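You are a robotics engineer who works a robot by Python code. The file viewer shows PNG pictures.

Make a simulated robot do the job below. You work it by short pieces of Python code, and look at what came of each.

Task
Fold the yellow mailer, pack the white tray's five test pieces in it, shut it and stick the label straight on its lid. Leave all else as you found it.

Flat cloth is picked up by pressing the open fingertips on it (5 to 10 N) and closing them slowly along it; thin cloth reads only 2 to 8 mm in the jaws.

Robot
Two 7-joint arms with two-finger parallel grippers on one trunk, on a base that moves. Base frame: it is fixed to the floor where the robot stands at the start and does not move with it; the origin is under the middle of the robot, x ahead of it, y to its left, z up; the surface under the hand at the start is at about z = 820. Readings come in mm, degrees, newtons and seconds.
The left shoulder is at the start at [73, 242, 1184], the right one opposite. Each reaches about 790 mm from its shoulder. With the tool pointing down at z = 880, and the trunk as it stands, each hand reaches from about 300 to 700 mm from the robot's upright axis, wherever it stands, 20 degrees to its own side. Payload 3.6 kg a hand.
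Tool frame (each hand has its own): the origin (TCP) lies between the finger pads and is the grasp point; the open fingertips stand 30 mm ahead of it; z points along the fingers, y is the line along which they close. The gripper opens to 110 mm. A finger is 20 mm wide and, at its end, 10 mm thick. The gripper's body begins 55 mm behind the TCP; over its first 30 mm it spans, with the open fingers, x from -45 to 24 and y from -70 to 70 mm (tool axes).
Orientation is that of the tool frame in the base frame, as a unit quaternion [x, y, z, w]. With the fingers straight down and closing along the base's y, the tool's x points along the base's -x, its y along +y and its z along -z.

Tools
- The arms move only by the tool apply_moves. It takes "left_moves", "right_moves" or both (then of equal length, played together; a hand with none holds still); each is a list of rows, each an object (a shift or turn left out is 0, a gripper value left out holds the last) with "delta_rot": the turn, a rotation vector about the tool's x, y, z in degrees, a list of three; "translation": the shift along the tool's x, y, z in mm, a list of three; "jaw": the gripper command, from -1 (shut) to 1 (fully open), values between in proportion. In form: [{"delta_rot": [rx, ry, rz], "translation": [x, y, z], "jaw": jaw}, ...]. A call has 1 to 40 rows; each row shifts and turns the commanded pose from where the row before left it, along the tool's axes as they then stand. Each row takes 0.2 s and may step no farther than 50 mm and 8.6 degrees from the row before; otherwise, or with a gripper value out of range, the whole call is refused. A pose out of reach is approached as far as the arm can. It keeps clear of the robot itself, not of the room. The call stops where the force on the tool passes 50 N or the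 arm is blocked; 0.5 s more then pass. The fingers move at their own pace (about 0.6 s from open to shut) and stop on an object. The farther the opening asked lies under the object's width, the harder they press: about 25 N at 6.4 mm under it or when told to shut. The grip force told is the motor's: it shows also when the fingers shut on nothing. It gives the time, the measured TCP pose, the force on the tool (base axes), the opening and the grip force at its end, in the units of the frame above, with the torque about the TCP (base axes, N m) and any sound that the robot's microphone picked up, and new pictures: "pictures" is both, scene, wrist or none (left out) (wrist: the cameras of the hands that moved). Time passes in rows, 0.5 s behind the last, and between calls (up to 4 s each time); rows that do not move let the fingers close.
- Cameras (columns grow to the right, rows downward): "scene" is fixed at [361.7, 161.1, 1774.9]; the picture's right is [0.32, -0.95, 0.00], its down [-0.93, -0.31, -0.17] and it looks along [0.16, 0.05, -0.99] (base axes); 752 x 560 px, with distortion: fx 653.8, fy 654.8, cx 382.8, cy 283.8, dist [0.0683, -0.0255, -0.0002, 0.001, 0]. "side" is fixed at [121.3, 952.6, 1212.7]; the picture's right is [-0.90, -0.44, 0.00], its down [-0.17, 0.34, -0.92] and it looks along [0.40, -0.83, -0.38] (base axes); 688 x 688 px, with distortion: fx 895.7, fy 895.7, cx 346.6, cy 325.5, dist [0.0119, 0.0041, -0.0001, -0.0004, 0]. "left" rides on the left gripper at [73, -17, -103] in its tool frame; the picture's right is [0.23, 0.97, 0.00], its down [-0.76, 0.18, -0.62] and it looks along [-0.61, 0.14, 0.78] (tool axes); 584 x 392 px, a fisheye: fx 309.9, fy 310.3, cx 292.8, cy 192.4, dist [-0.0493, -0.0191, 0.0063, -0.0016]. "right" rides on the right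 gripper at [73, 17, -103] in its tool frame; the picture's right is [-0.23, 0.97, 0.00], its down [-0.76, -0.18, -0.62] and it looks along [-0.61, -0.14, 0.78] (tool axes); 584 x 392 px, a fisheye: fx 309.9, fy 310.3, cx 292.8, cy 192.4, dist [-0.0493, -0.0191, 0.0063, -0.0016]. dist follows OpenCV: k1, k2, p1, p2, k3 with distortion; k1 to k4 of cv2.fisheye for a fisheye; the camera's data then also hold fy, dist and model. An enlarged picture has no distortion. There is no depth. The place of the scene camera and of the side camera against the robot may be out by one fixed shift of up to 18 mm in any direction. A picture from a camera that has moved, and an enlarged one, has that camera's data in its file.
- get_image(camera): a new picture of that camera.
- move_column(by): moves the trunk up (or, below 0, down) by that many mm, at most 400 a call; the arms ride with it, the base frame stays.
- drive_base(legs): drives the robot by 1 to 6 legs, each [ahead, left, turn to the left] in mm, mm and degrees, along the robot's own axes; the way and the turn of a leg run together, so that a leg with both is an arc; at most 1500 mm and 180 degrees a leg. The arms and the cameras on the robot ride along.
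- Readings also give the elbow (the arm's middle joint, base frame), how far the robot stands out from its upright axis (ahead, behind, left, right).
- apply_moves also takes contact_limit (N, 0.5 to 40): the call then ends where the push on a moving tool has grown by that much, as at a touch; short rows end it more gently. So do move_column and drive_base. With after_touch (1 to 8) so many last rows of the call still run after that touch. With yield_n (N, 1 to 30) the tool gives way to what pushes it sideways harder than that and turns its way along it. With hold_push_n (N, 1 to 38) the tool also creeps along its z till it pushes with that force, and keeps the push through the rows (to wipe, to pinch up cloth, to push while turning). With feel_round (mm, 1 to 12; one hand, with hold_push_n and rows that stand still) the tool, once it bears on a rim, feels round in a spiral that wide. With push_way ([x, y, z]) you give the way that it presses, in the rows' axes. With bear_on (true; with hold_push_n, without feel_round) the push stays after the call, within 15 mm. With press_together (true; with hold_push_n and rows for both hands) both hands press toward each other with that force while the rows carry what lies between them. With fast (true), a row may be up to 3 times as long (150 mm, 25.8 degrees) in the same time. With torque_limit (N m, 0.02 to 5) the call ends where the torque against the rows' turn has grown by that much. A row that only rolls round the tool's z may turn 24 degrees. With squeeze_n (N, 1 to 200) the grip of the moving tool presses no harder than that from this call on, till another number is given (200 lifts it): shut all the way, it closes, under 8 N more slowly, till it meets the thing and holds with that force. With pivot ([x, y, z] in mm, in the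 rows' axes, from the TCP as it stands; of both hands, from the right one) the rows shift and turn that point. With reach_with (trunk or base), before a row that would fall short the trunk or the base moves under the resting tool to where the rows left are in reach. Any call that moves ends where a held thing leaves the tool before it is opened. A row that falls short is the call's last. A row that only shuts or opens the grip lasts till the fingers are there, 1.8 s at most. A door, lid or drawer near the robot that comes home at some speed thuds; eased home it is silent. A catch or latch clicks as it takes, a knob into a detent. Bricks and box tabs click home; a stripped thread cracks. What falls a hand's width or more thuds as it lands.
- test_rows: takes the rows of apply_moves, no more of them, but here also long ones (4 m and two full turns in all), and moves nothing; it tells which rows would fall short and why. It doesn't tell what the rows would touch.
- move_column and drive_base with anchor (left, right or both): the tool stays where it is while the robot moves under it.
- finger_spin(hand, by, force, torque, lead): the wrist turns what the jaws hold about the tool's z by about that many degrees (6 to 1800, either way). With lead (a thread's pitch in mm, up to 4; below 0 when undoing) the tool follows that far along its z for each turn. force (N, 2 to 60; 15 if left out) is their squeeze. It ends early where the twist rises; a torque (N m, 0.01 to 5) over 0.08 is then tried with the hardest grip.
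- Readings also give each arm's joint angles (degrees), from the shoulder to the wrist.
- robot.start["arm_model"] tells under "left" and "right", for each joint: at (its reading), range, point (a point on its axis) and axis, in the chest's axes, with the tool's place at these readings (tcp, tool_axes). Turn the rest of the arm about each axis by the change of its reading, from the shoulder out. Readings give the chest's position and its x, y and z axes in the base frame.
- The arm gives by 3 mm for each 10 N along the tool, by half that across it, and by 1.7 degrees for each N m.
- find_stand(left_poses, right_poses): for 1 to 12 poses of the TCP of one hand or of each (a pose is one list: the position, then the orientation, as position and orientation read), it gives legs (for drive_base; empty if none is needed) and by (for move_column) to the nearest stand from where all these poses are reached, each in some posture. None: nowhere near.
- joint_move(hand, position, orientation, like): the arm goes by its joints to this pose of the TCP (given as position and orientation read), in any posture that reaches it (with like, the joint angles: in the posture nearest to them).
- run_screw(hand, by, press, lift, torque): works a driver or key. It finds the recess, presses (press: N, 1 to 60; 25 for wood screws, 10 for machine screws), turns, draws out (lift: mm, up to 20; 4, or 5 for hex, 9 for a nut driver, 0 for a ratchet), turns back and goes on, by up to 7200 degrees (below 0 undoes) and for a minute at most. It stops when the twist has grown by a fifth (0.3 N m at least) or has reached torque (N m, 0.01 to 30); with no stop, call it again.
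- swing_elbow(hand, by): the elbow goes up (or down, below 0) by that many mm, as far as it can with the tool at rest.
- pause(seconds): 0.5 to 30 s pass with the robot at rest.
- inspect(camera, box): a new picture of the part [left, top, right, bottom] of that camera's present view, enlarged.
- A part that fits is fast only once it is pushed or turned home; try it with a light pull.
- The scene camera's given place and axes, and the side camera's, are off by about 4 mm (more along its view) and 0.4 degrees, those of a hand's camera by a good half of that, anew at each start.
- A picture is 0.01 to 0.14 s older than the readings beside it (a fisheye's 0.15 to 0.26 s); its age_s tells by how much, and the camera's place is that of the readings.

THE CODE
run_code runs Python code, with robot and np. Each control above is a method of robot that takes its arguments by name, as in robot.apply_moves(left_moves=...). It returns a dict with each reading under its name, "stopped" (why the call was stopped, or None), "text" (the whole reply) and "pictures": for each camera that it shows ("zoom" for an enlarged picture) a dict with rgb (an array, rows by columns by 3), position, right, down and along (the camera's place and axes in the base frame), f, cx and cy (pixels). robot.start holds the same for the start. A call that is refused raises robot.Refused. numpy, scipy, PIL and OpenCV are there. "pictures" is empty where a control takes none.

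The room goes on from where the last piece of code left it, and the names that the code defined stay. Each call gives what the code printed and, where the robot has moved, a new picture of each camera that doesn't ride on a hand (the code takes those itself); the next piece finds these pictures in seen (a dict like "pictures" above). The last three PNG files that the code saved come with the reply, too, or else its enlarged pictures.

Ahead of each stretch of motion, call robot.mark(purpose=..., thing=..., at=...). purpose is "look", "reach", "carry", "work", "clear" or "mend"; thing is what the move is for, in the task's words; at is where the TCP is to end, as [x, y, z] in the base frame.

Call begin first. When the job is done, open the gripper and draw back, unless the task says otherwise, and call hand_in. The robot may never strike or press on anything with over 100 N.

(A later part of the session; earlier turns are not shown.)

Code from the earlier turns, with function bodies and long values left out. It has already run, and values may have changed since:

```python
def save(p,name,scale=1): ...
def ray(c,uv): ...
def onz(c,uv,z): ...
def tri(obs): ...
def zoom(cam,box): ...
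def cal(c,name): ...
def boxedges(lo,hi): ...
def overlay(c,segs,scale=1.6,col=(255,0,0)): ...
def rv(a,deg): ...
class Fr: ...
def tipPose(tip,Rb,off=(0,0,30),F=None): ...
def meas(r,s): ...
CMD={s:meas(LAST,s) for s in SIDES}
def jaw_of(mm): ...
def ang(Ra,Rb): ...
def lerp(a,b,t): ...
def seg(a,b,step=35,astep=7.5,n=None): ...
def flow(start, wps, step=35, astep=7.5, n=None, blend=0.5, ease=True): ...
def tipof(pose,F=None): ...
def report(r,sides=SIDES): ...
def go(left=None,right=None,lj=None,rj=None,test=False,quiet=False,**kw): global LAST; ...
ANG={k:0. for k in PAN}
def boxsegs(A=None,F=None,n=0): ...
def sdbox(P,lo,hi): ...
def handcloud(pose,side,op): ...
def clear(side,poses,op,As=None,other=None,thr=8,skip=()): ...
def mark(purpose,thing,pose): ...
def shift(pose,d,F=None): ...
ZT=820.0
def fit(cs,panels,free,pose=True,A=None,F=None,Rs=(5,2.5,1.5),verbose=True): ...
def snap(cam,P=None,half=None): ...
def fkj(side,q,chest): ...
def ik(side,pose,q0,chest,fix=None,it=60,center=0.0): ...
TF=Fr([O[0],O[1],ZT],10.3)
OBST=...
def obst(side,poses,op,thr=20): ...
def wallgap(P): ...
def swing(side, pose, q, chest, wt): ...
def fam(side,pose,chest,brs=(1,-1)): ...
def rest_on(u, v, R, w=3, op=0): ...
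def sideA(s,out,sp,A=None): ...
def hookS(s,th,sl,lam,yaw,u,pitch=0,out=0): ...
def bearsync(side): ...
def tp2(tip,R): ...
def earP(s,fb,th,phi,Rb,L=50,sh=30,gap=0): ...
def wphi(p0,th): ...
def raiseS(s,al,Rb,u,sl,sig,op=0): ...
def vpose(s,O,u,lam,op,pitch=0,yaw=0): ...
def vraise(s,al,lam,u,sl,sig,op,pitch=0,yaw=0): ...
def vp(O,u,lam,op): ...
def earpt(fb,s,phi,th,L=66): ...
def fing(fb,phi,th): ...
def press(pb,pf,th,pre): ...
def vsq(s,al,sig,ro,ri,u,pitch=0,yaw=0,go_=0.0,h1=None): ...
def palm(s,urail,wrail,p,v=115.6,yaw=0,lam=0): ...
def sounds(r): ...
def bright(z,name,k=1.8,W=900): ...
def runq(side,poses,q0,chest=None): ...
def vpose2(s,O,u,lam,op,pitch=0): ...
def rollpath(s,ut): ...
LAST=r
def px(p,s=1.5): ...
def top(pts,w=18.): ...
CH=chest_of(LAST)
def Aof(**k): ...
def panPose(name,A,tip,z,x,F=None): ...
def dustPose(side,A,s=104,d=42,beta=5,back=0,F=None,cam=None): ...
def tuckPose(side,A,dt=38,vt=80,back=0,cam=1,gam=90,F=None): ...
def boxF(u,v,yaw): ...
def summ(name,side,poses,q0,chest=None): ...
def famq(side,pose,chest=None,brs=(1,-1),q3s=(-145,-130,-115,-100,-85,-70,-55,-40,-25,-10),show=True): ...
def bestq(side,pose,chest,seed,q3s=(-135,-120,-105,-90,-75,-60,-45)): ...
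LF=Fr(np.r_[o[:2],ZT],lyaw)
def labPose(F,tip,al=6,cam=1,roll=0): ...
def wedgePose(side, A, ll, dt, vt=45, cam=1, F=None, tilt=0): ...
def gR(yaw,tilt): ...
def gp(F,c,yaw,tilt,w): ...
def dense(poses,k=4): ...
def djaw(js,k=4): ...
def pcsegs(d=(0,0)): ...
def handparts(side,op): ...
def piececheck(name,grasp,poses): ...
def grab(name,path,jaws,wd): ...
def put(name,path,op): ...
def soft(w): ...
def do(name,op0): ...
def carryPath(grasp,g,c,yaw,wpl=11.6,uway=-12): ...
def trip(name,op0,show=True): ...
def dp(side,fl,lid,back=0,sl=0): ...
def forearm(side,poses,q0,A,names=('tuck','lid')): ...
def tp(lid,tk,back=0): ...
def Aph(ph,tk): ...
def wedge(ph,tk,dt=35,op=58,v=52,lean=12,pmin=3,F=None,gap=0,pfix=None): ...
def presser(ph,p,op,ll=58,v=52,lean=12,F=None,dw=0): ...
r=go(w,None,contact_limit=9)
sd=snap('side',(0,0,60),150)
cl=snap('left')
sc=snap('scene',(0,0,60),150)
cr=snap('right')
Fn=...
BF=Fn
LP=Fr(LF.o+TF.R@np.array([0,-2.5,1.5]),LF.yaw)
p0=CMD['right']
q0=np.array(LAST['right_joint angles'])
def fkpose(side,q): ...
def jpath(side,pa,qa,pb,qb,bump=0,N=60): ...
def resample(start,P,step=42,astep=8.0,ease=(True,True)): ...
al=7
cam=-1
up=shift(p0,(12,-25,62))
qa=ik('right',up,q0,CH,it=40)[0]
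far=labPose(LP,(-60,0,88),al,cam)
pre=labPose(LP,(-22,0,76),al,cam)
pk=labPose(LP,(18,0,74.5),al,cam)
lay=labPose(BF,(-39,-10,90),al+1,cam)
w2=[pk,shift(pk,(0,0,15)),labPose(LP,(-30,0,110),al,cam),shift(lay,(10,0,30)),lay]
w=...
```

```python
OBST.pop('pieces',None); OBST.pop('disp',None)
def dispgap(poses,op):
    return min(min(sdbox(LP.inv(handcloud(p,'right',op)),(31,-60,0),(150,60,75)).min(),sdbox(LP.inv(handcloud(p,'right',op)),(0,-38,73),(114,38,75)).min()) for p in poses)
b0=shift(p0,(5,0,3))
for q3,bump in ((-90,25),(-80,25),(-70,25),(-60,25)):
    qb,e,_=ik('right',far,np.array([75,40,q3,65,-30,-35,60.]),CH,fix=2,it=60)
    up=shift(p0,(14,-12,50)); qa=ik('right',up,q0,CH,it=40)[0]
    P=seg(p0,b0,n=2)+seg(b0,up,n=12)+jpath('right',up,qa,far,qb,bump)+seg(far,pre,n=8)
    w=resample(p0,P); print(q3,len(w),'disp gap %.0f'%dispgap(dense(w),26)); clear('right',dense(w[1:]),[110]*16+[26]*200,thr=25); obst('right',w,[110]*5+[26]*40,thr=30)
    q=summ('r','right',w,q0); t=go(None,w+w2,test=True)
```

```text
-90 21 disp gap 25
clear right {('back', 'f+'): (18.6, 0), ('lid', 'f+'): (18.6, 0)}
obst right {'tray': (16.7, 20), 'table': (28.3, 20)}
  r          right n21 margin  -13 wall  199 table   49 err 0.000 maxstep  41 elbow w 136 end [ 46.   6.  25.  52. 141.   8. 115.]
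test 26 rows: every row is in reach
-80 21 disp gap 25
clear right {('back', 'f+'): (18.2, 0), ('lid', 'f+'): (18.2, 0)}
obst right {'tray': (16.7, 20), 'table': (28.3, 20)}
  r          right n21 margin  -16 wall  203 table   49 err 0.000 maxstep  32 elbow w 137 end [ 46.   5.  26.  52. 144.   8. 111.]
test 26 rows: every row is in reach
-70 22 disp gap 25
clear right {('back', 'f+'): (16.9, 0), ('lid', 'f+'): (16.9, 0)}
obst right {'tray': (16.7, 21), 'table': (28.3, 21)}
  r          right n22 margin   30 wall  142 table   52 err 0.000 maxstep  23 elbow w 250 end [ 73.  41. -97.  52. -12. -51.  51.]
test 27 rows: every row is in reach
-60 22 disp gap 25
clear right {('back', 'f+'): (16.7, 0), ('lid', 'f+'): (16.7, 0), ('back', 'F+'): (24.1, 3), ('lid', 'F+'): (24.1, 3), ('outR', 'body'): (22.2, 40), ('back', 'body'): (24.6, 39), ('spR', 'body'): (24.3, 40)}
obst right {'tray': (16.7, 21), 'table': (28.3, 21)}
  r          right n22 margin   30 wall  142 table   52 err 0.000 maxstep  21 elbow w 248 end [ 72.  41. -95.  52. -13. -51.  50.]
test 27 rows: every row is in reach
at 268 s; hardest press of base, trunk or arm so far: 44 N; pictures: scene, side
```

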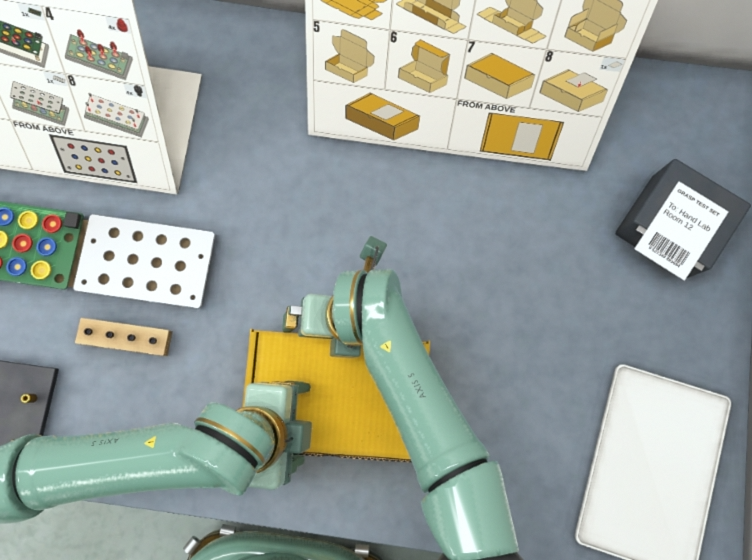

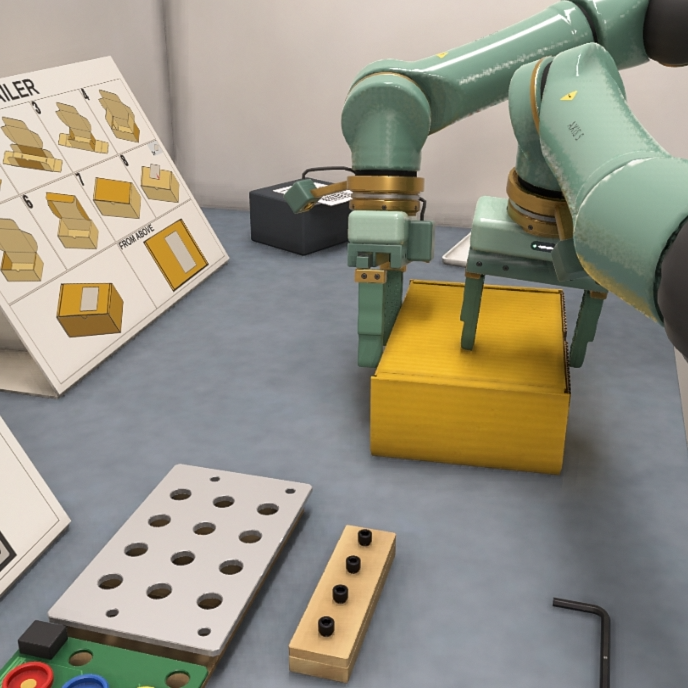

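```python
qb,e,_=ik('right',far,np.array([75,40,-70,65,-30,-35,60.]),CH,fix=2,it=60)
P=seg(p0,b0,n=2)+seg(b0,up,n=12)+jpath('right',up,qa,far,qb,25)+seg(far,pre,n=8)
wR=[p0]*3+soft(resample(p0,P)); jR=[None]*8+[jaw_of(26)]*(len(wR)-8)
l0=CMD['left']; waitL=tipPose((28,88,122),rv([0,1,0],-4)@gR(-90,20))
wL=[shift(l0,(3,0,0))]*2+[shift(l0,(-3,0,2))]; wL+=flow(wL[-1],[shift(l0,(-8,4,32)),waitL],step=22,blend=0.4)
jL=[None]*7+[jaw_of(4)]*(len(wL)-7+1); wL+=[wL[-1]]
clear('left',dense(wL[3:]),[80]*8+[4]*99,thr=8,other=(dense(wR[3:]),110))
t=go(wL,wR,jL,jR,test=True)
if 'every row' in t['text']:
    mark('reach','label on its dispenser',pre)
    r=go(wL,wR,jL,jR); print(sounds(r))
    cr=snap('right'); LS=[(LP.P(a),LP.P(b)) for a,b in boxedges((0,-38,74.4),(114,38,74.6))]
    overlay(cr,LS,1.6).save('s1.png'); sd=snap('side',(0,0,60),150); save(sd,'s2.png',1.4)
```

```text
clear left {'hand': (59.3, 0)}
test 26 rows: every row is in reach
  left tip [ 30.4  87.1 122.6] err [ 2.2 -0.9  0.6] 0.3 deg F [-0.1 -0.3  0.6] T [0.02 0.04 0.04] open 4.5 grip 0.0 q [78.6, 14.9, -66.2, 80.9, 104.0, -101.5, 4.7]
  right tip [ 180.  -409.6   76.9] err [-0.5 -0.1 -0.8] 0.4 deg F [0.1 0.2 0.8] T [ 0.01  0.01 -0.02] open 26.2 grip 0.1 q [77.0, 40.5, -106.5, 53.7, -8.2, -53.8, 56.4]
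  stopped: None ['time: 273.4', "left joints allow a turn about the tool's z of: [180.0, -170.0]", "right joints allow a turn about the tool's z of: [360.0, -250.0]", 'hardest press of base, trunk or arm so far: 44 N', 'stops so far: 2, the hardest at 62 N']
[]
at 273 s; hardest press of base, trunk or arm so far: 44 N; pictures: scene, side, s1.png, s2.png
```

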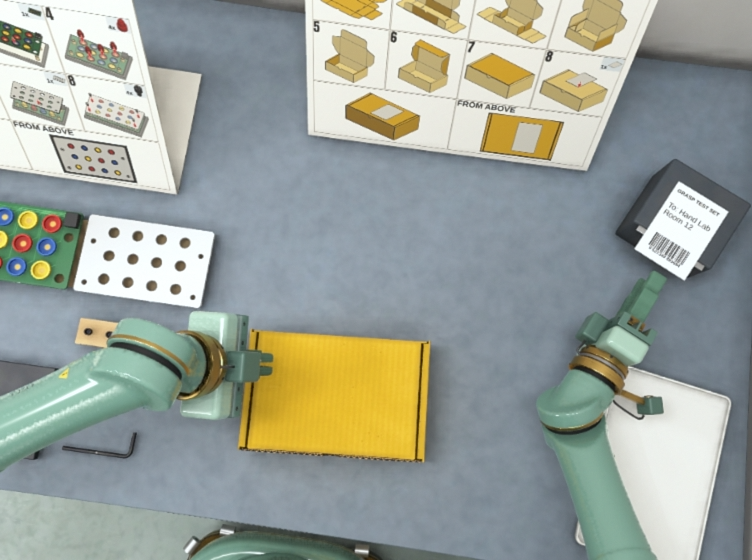

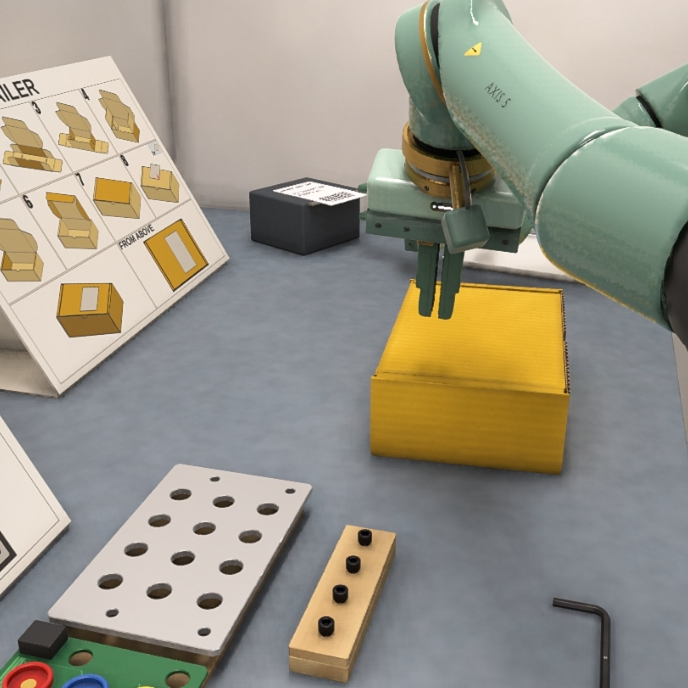

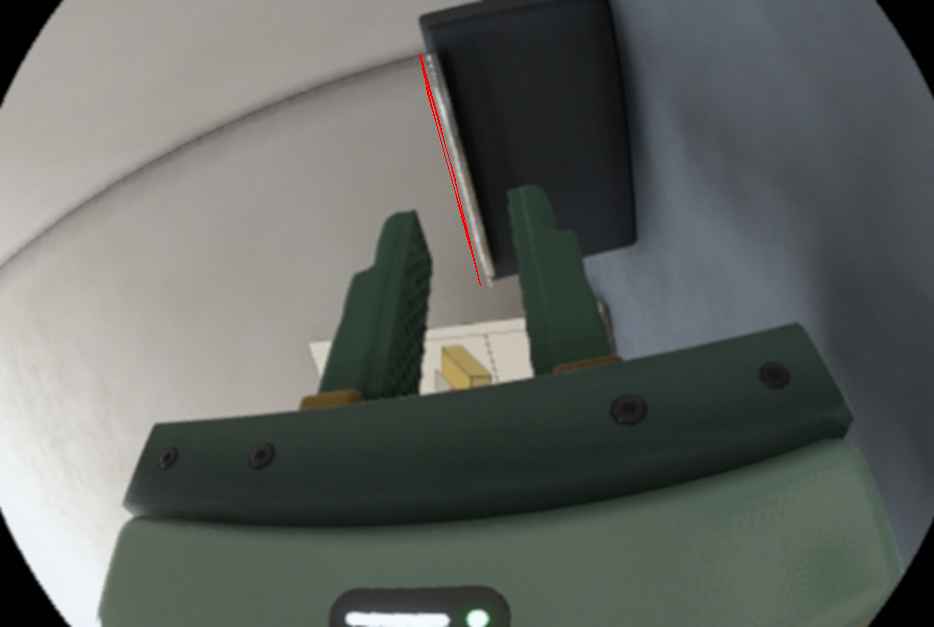

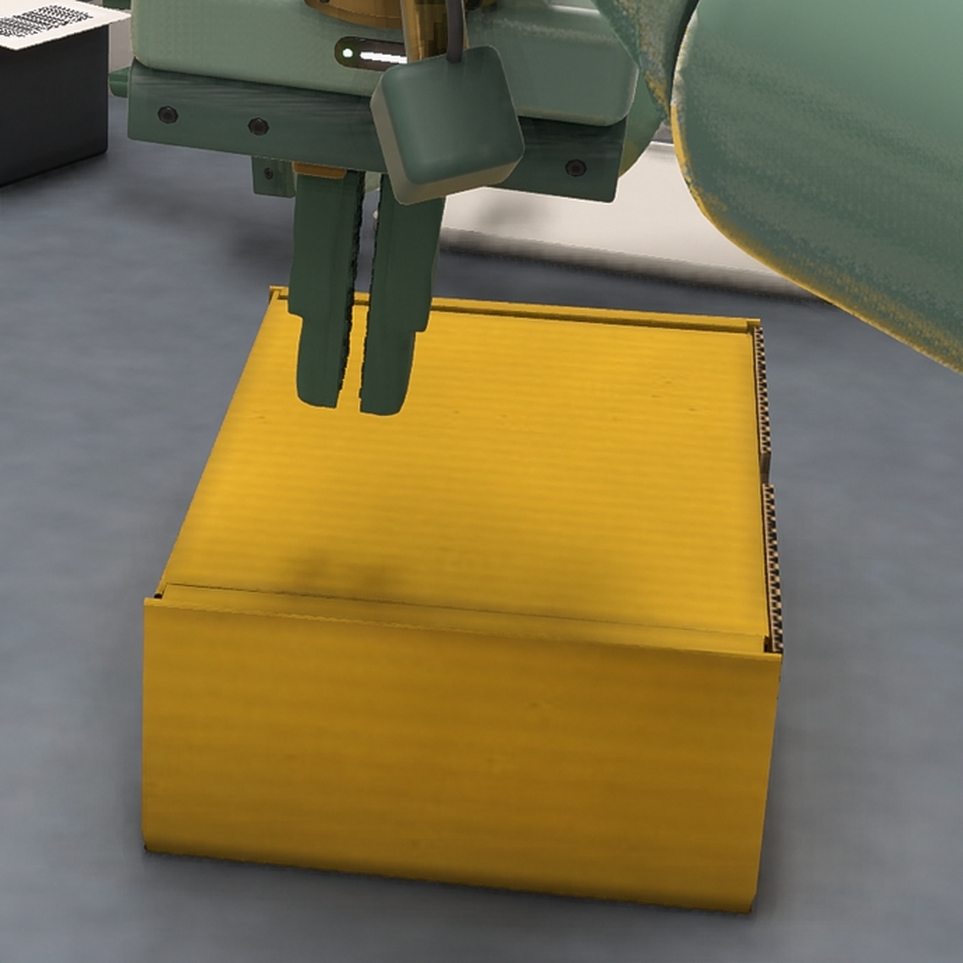

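```python
zr=cal(zoom('right',[200,10,400,190]),'right')
BS=[(LP.P(a),LP.P(b)) for a,b in boxedges((24.4,-49.6,71.2),(31.5,49.9,74.2))]
overlay(zr,LS+BS,1.8).save('s1.png'); save(zr,'s2.png',1.8)
zs_=cal(zoom('scene',[600,200,730,330]),'scene'); m=meas(LAST,'right'); S=[]
for k,b in handparts('right',26.2).items():
    if k[0] in 'fF': S+=[(m[0]+m[1]@np.array(a,float),m[0]+m[1]@np.array(c,float)) for a,c in boxedges(*b)]
overlay(zs_,S,1.5).save('s3.png'); print(LP.inv(m[0]+m[1][:,2]*30).round(1), LP.inv(zr['position']).round(1))
```

```text
[-22.3  -0.3  75.4] [-156.3  -73.2   72.1]
at 273 s; hardest press of base, trunk or arm so far: 44 N; pictures: s1.png, s2.png, s3.png
```

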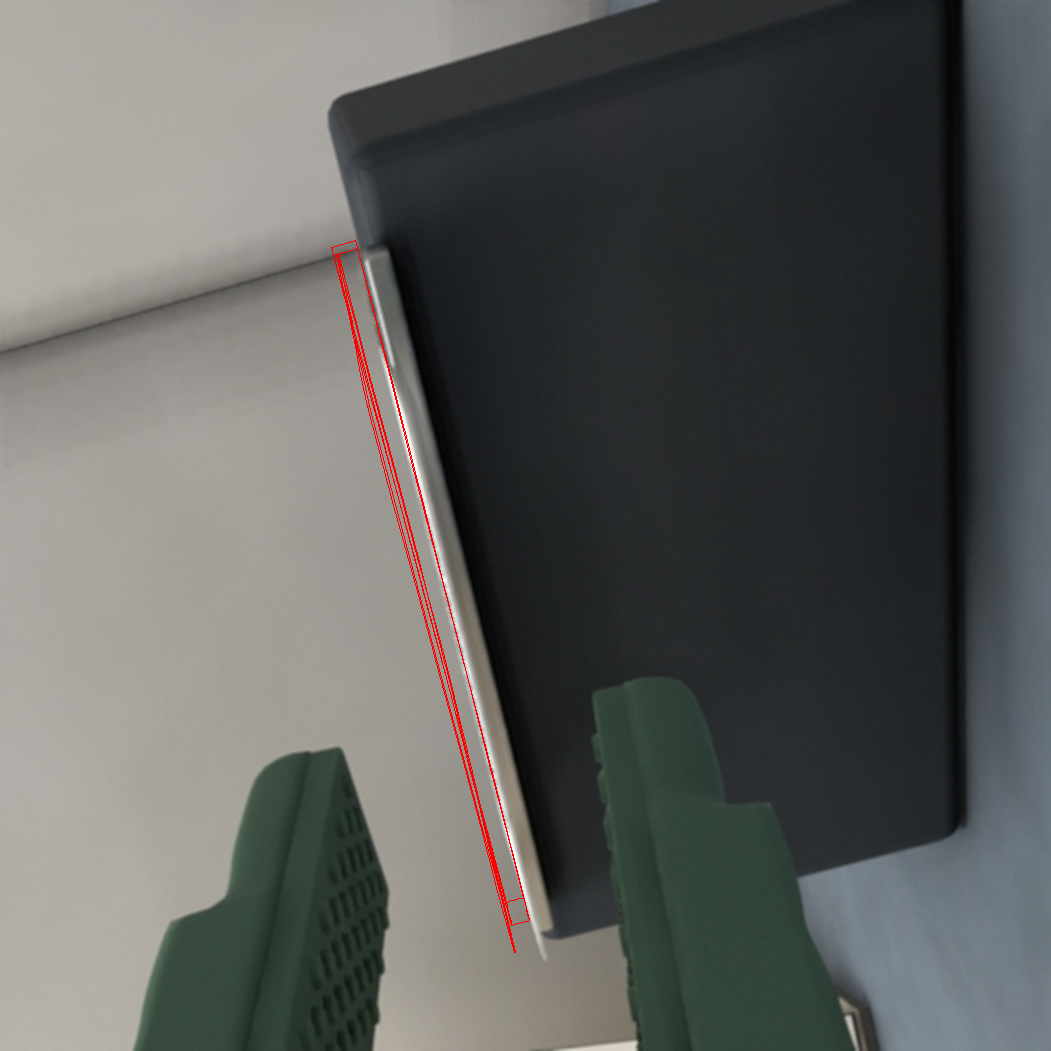

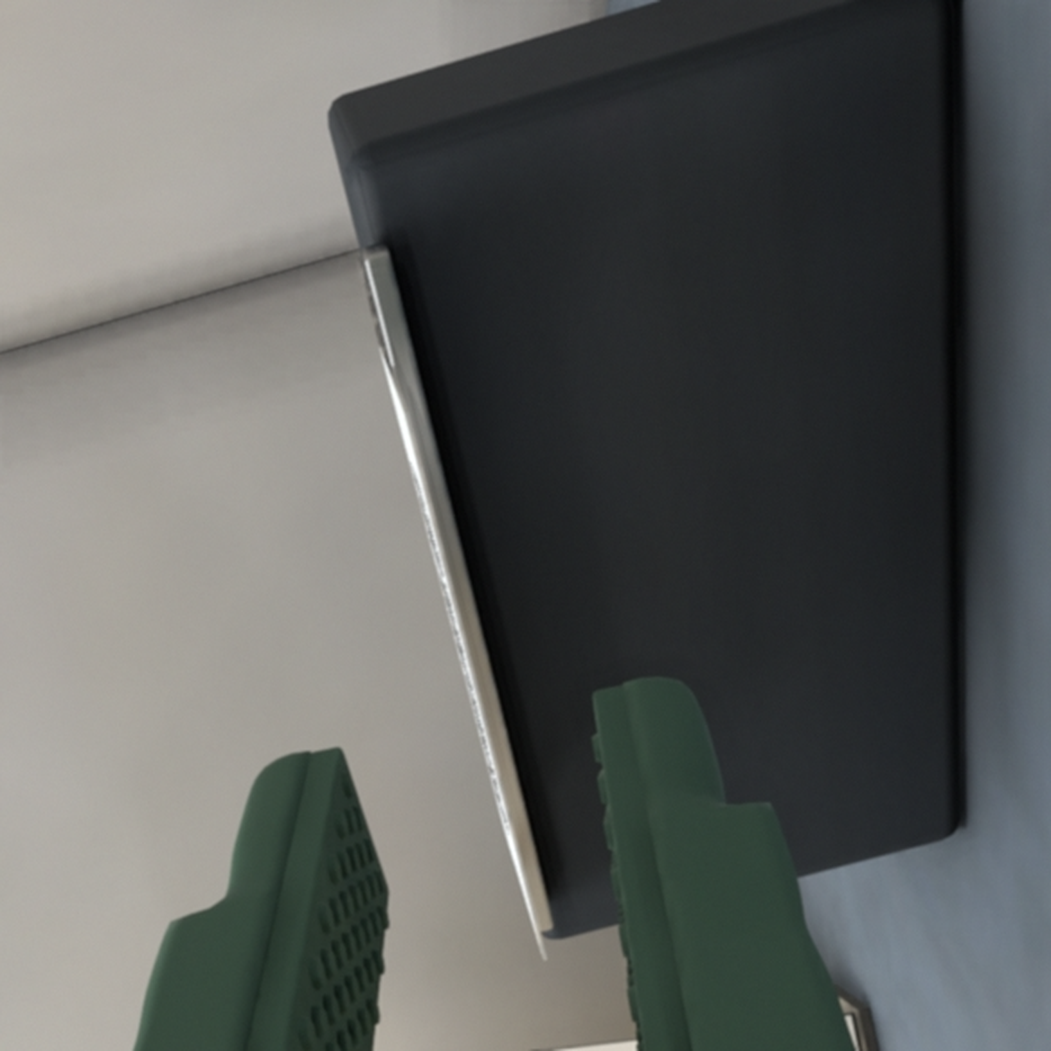

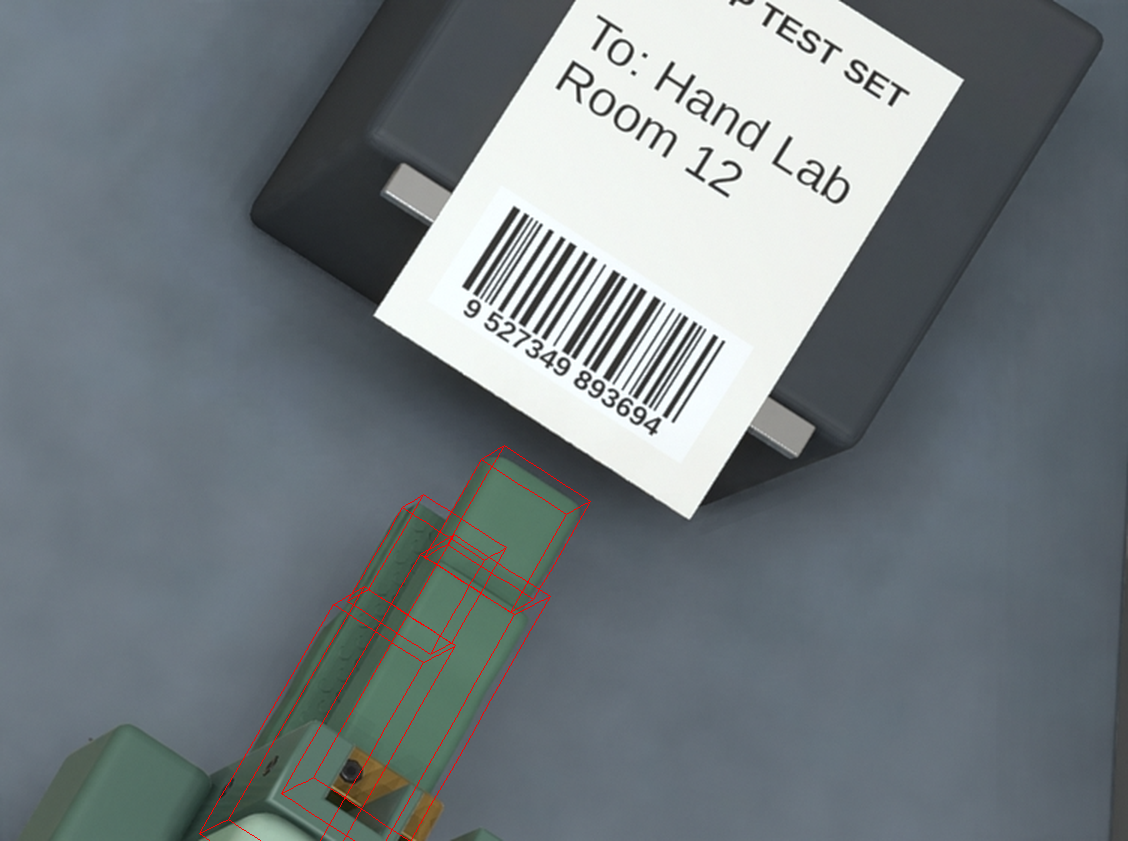

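```python
al=6; pk=labPose(LP,(17.5,0,71.8),al,cam)
w=soft(flow(CMD['right'],[pk],step=16))
t=go(None,w,test=True)
if 'every row' in t['text']:
    mark('reach','label: pinch its free end',pk)
    r=go(None,w+[pk]*2,None,[None]*(len(w)+1)+[-1]); m=meas(r,'right'); print(LP.inv(m[0]+m[1][:,2]*30).round(1), (np.array(r['right_ft_force'])@LP.R).round(1),sounds(r))
    zr=cal(zoom('right',[200,10,400,190]),'right'); save(zr,'s1.png',1.5)
    zs_=cal(zoom('scene',[600,155,752,300]),'scene'); save(zs_,'s2.png',1.3)
    zd=cal(zoom('side',[245,150,375,280]),'side'); save(zd,'s3.png',1.3)
```

```text
test 5 rows: every row is in reach
  right tip [ 213.2 -429.9   76.2] err [-1.2 -0.1  2.4] 1.1 deg F [0.6 0.5 5.8] T [-0.13 -0.33  0.3 ] open 0.0 grip 25.0 q [74.5, 26.9, -108.9, 23.1, -20.1, -37.8, 66.0]
  stopped: None ['time: 275.4', "right joints allow a turn about the tool's z of: [120.0, -250.0]", 'hardest press of base, trunk or arm so far: 44 N', 'stops so far: 2, the hardest at 62 N']
[16.5 -0.8 74.7] [0.3 0.7 5.8] []
at 275 s; hardest press of base, trunk or arm so far: 44 N; pictures: scene, side, s1.png, s2.png, s3.png
```

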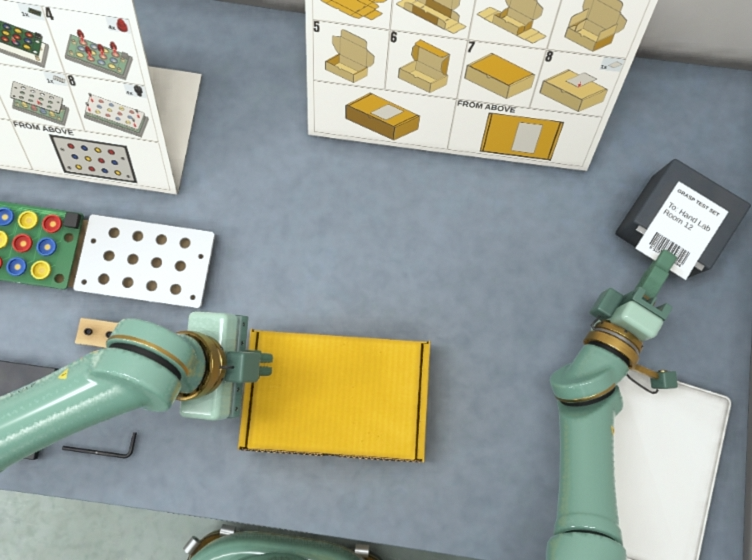

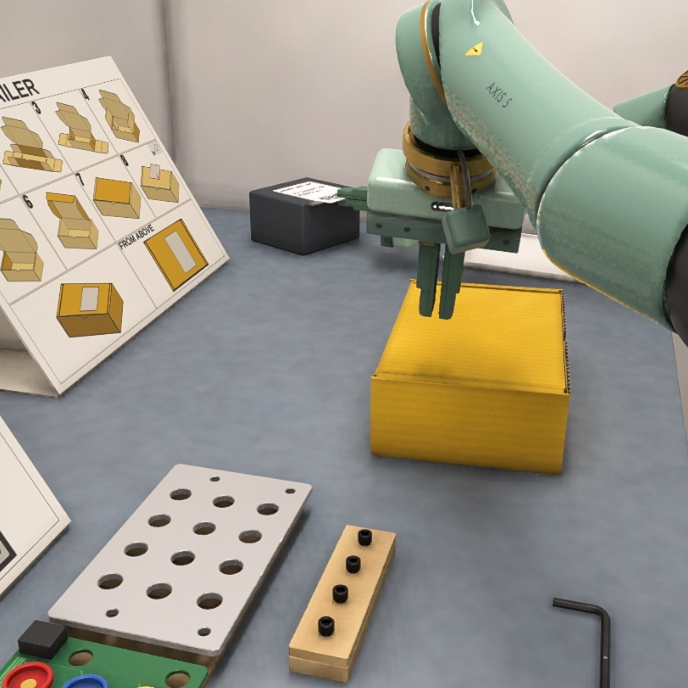

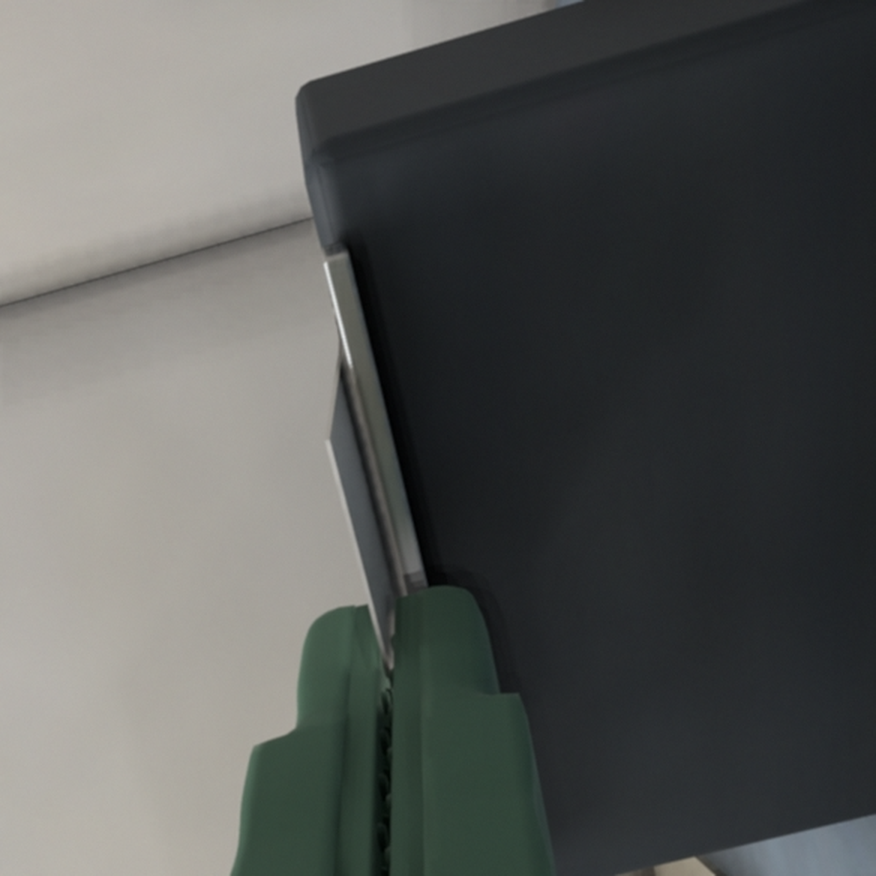

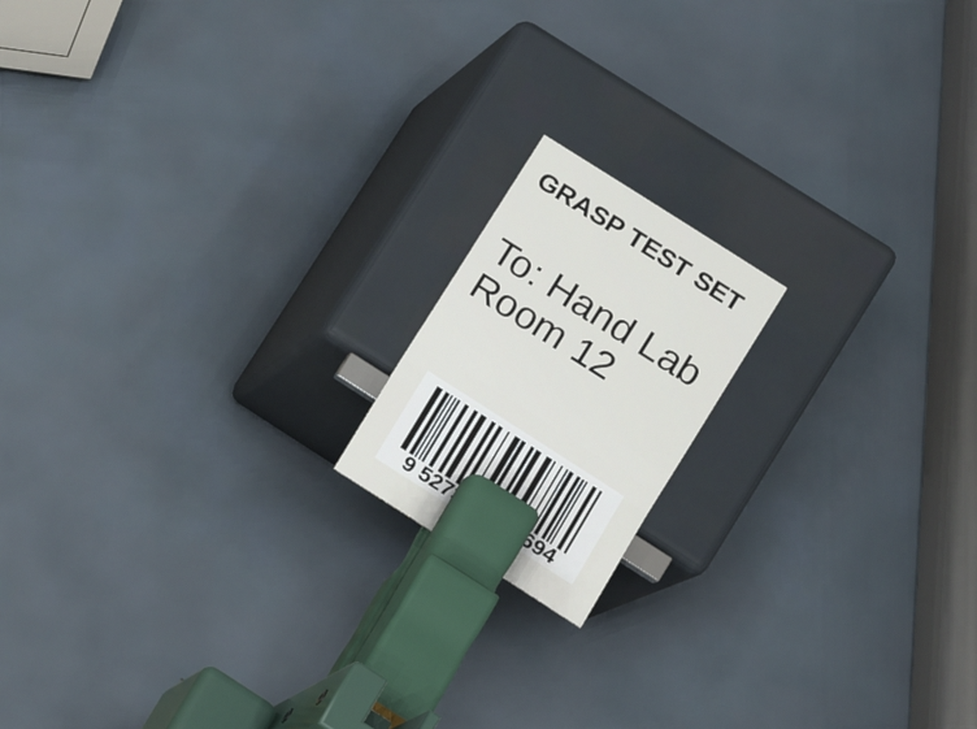

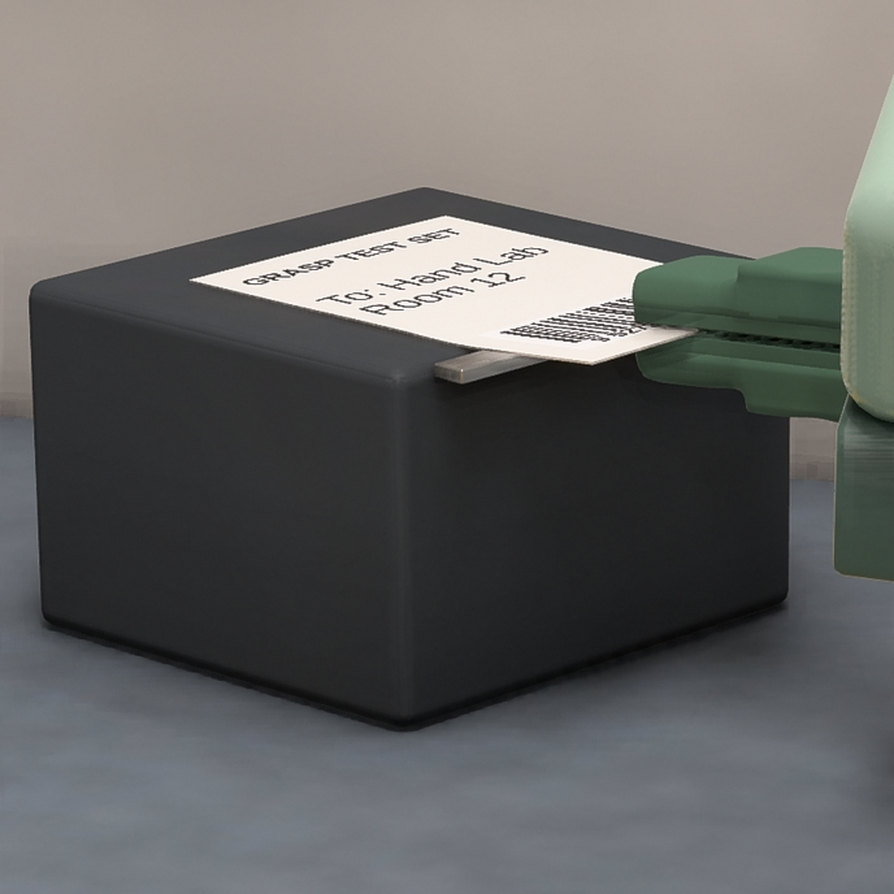

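```python
w=[shift(pk,d,LP) for d in ((0,0,4),(-0.5,0,8),(-1,0,13),(-2,0,18),(-4,0,24),(-7,0,30))]
mark('work','label: peel it off the dispenser',w[-1])
r=go(None,w,contact_limit=15); m=meas(r,'right'); print(LP.inv(m[0]+m[1][:,2]*30).round(1), (np.array(r['right_ft_force'])@LP.R).round(1),sounds(r))
zr=cal(zoom('right',[170,0,400,190]),'right'); save(zr,'s1.png',1.5)
zs_=cal(zoom('scene',[600,155,752,300]),'scene'); save(zs_,'s2.png',1.3)
zd=cal(zoom('side',[245,135,375,265]),'side'); save(zd,'s3.png',1.3)
```

```text
right tip [ 206.7 -425.8  102. ] err [-1.6  0.3 -1.4] 0.4 deg F [-0.3  0.2 -0.5] T [-0.01 -0.01  0.01] open 0.0 grip 24.4 q [78.8, 36.2, -105.9, 42.3, -11.2, -45.1, 54.7]
  stopped: None ['time: 277.2', "right joints allow a turn about the tool's z of: [360.0, -240.0]", 'hardest press of base, trunk or arm so far: 44 N', 'stops so far: 2, the hardest at 62 N']
[  9.   -0.6 100.5] [-0.3  0.  -0.5] []
at 277 s; hardest press of base, trunk or arm so far: 44 N; pictures: scene, side, s1.png, s2.png, s3.png
```

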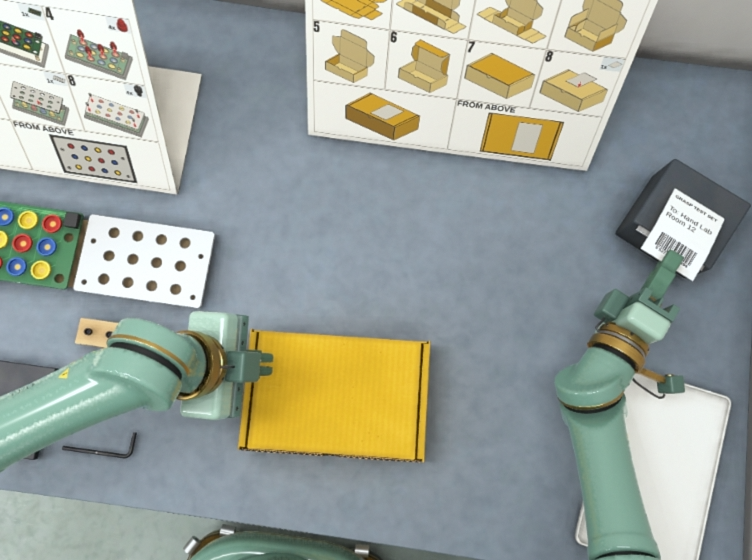

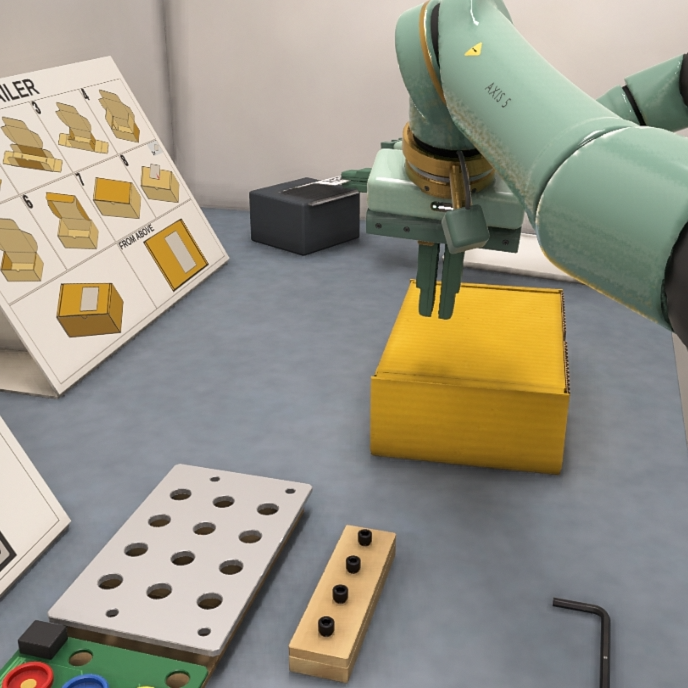

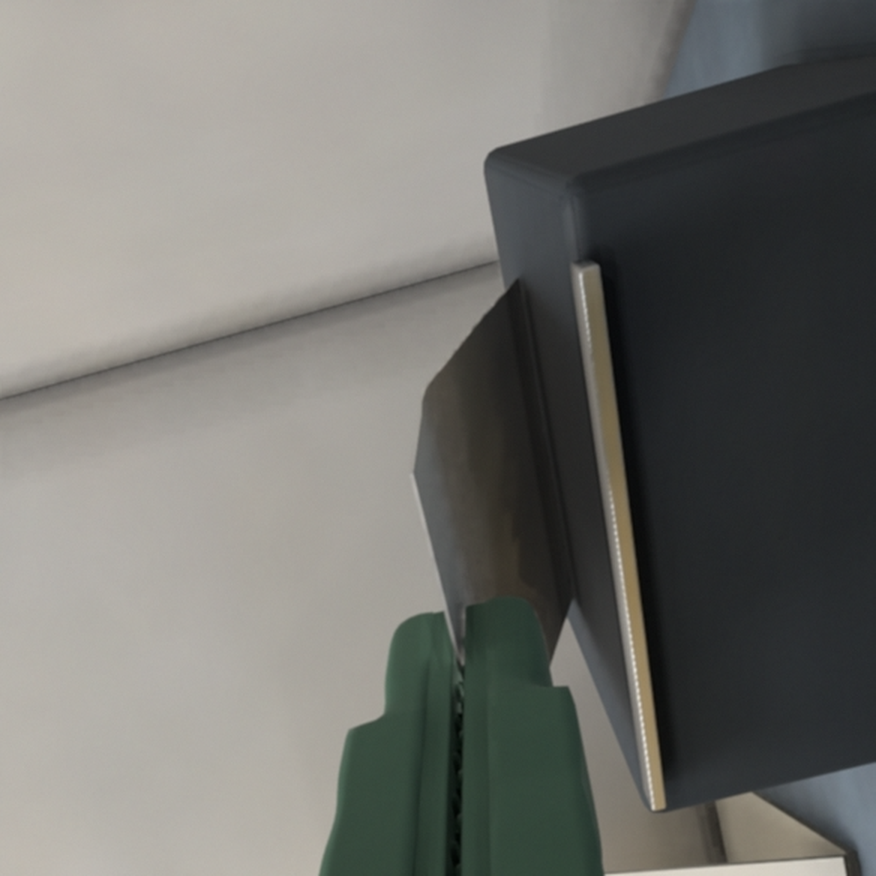

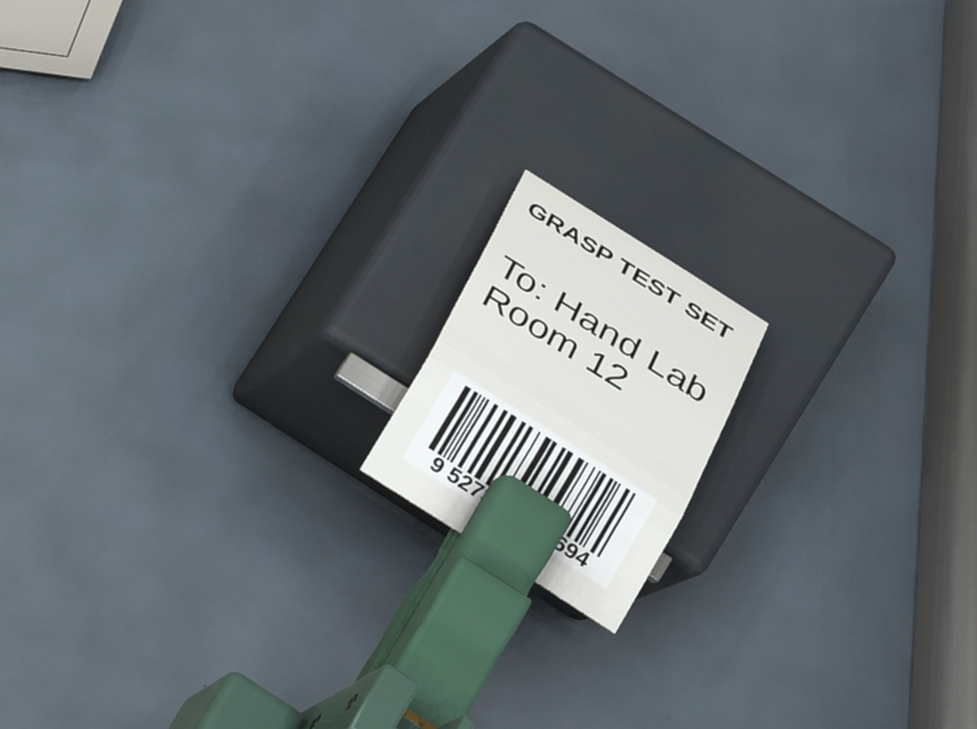

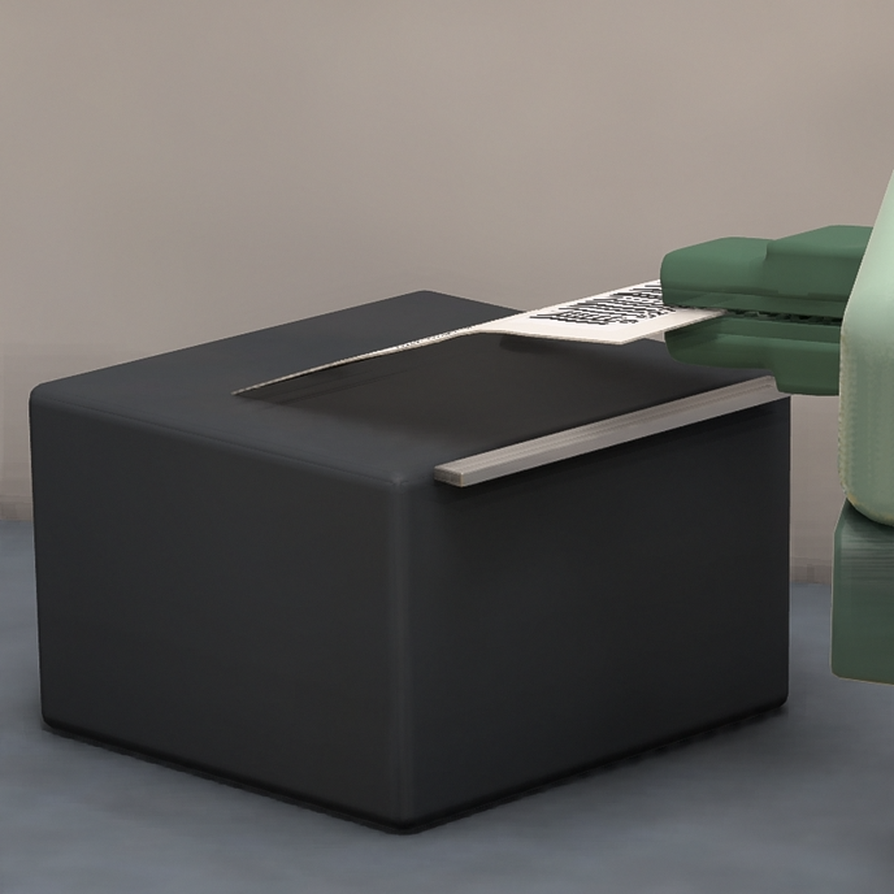

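```python
m=meas(LAST,'right'); T0=m[0]+m[1][:,2]*30
for nm,a,b in (('farL',(526,170),(232,394)),('nearL',(360,468),(617,344)),('kinkL',(437,343),(470,329))):
    P,e=tri([(zs_,px(a,1.3)),(zd,px(b,1.3))]); print(nm,LF.inv(P).round(1),np.round(e,1))
# left edge profile: side picture rays cut with the plane y=+37.5
for b in [(232,394),(280,378),(320,366),(360,355),(400,345),(440,336),(470,329),(500,332),(550,337),(617,344)]:
    d=ray(zd,px(b,1.3))[0]; o=np.array(zd['position']); t_=(37.5-LF.inv(o)[1])/(d@LF.R[:,1]); print(LF.inv(o+d*t_).round(1),end=' ')
print()
fl=LF.inv(onz(zs_,px([(526,170),(769,323)],1.3),ZT+75.5)); nr=LF.inv(onz(zs_,px([(360,468),(616,632)],1.3),ZT+103)); print(fl.round(1),nr.round(1))
print('hand yaw in LF',np.degrees(np.arctan2(m[1][:,2]@LF.R[:,1],m[1][:,2]@LF.R[:,0])).round(2),'roll',np.degrees(np.arcsin(m[1][2,0])).round(2),'pitch',np.degrees(np.arcsin(-m[1][2,2])).round(2))
```

```text
farL [102.6  36.9  74.6] [0.2 0.2]
nearL [ -6.   37.4 103. ] [0.3 0.3]
kinkL [35.1 36.8 99.3] [0.4 0.4]
[102.3  37.5  74.8] [88.  37.5 80.6] [76.3 37.5 85. ] [64.7 37.5 89.2] [53.3 37.5 93.1] [42.1 37.5 96.7] [33.8 37.5 99.5] [ 25.6  37.5 100.2] [ 12.1  37.5 101.4] [ -5.7  37.5 103. ] 
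[[101.9  37.   75.5]
 [101.8 -38.6  75.5]] [[ -6.3  37.3 103. ]
 [ -6.3 -39.  103. ]]
hand yaw in LF 0.07 roll 0.27 pitch 5.7
at 277 s; hardest press of base, trunk or arm so far: 44 N; pictures: none, as the robot has not moved
```

```python
sc=snap('scene',(0,0,60),140); sd=snap('side',(0,0,60),150); cl=snap('left')
Fn,An=fit([sc,sd,cl],['front','back','outL','outR'],['front','back'],A=Aof(back=90.5,lid=90.5,tuck=89,front=89),Rs=(3,2,1.5)); print(TF.inv(Fn.o),Fn.yaw)
overlay(sc,boxsegs(An,Fn),1.5).save('s1.png')
BF=Fn; ANG.update(front=An['front'],back=An['back'],lid=90.5)
p0=CMD['right']; hovR=labPose(BF,(-36,-8,132),6,cam)
w=flow(p0,[shift(p0,(-22,0,40),LP),(TF.P((60,-190,148)),lerp(p0,hovR,0.5)[1]),hovR],step=30,astep=6,blend=0.5)
w=soft(w)
print(len(w),[tuple(tipof(p).round(0).astype(int).tolist()) for p in w]); clear('right',dense(w),0,thr=30,other=(CMD['left'],4)); summ('c','right',w,np.array(LAST['right_joint angles']))
t=go(None,w+[labPose(BF,(-40,-8,88),20,cam),labPose(BF,(-82,-8,90),20,cam),labPose(BF,(-82,-8,70),20,cam)],test=True)
```

```text
fit n {'front': 101, 'back': 0, 'outL': 46, 'outR': 21} med 0.22 d [-0.36  1.65 -0.17] {'front': np.float64(89.8), 'back': np.float64(90.5)} yaw 14.61
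[ 4.18102784 59.17171445  0.        ] 14.605077574242724
19 [(204, -424, 116), (189, -412, 139), (170, -390, 144), (152, -367, 144), (133, -344, 144), (114, -320, 144), (97, -295, 144), (80, -270, 144), (65, -244, 143), (51, -217, 142), (38, -190, 141), (26, -162, 140), (15, -134, 138), (4, -106, 137), (-8, -78, 136), (-19, -50, 134), (-30, -22, 133), (-34, -12, 132), (-36, -8, 132)]
clear right {'hand': (91.5, 71), ('front', 'body'): (12.8, 49), ('earFR', 'body'): (15.1, 48), ('outR', 'body'): (12.8, 48), ('spR', 'body'): (12.5, 47), ('inR', 'body'): (12.5, 47), ('lid', 'body'): (15.6, 48), ('dustR', 'body'): (16.3, 46), ('tuck', 'body'): (15.6, 48)}
  c          right n19 margin   17 wall   95 table   87 err 0.000 maxstep  13 elbow w 176 end [  53.   38.  -90.  127.   -7. -104.   32.]
test 22 rows: every row is in reach
at 277 s; hardest press of base, trunk or arm so far: 44 N; pictures: scene, side, s1.png
```

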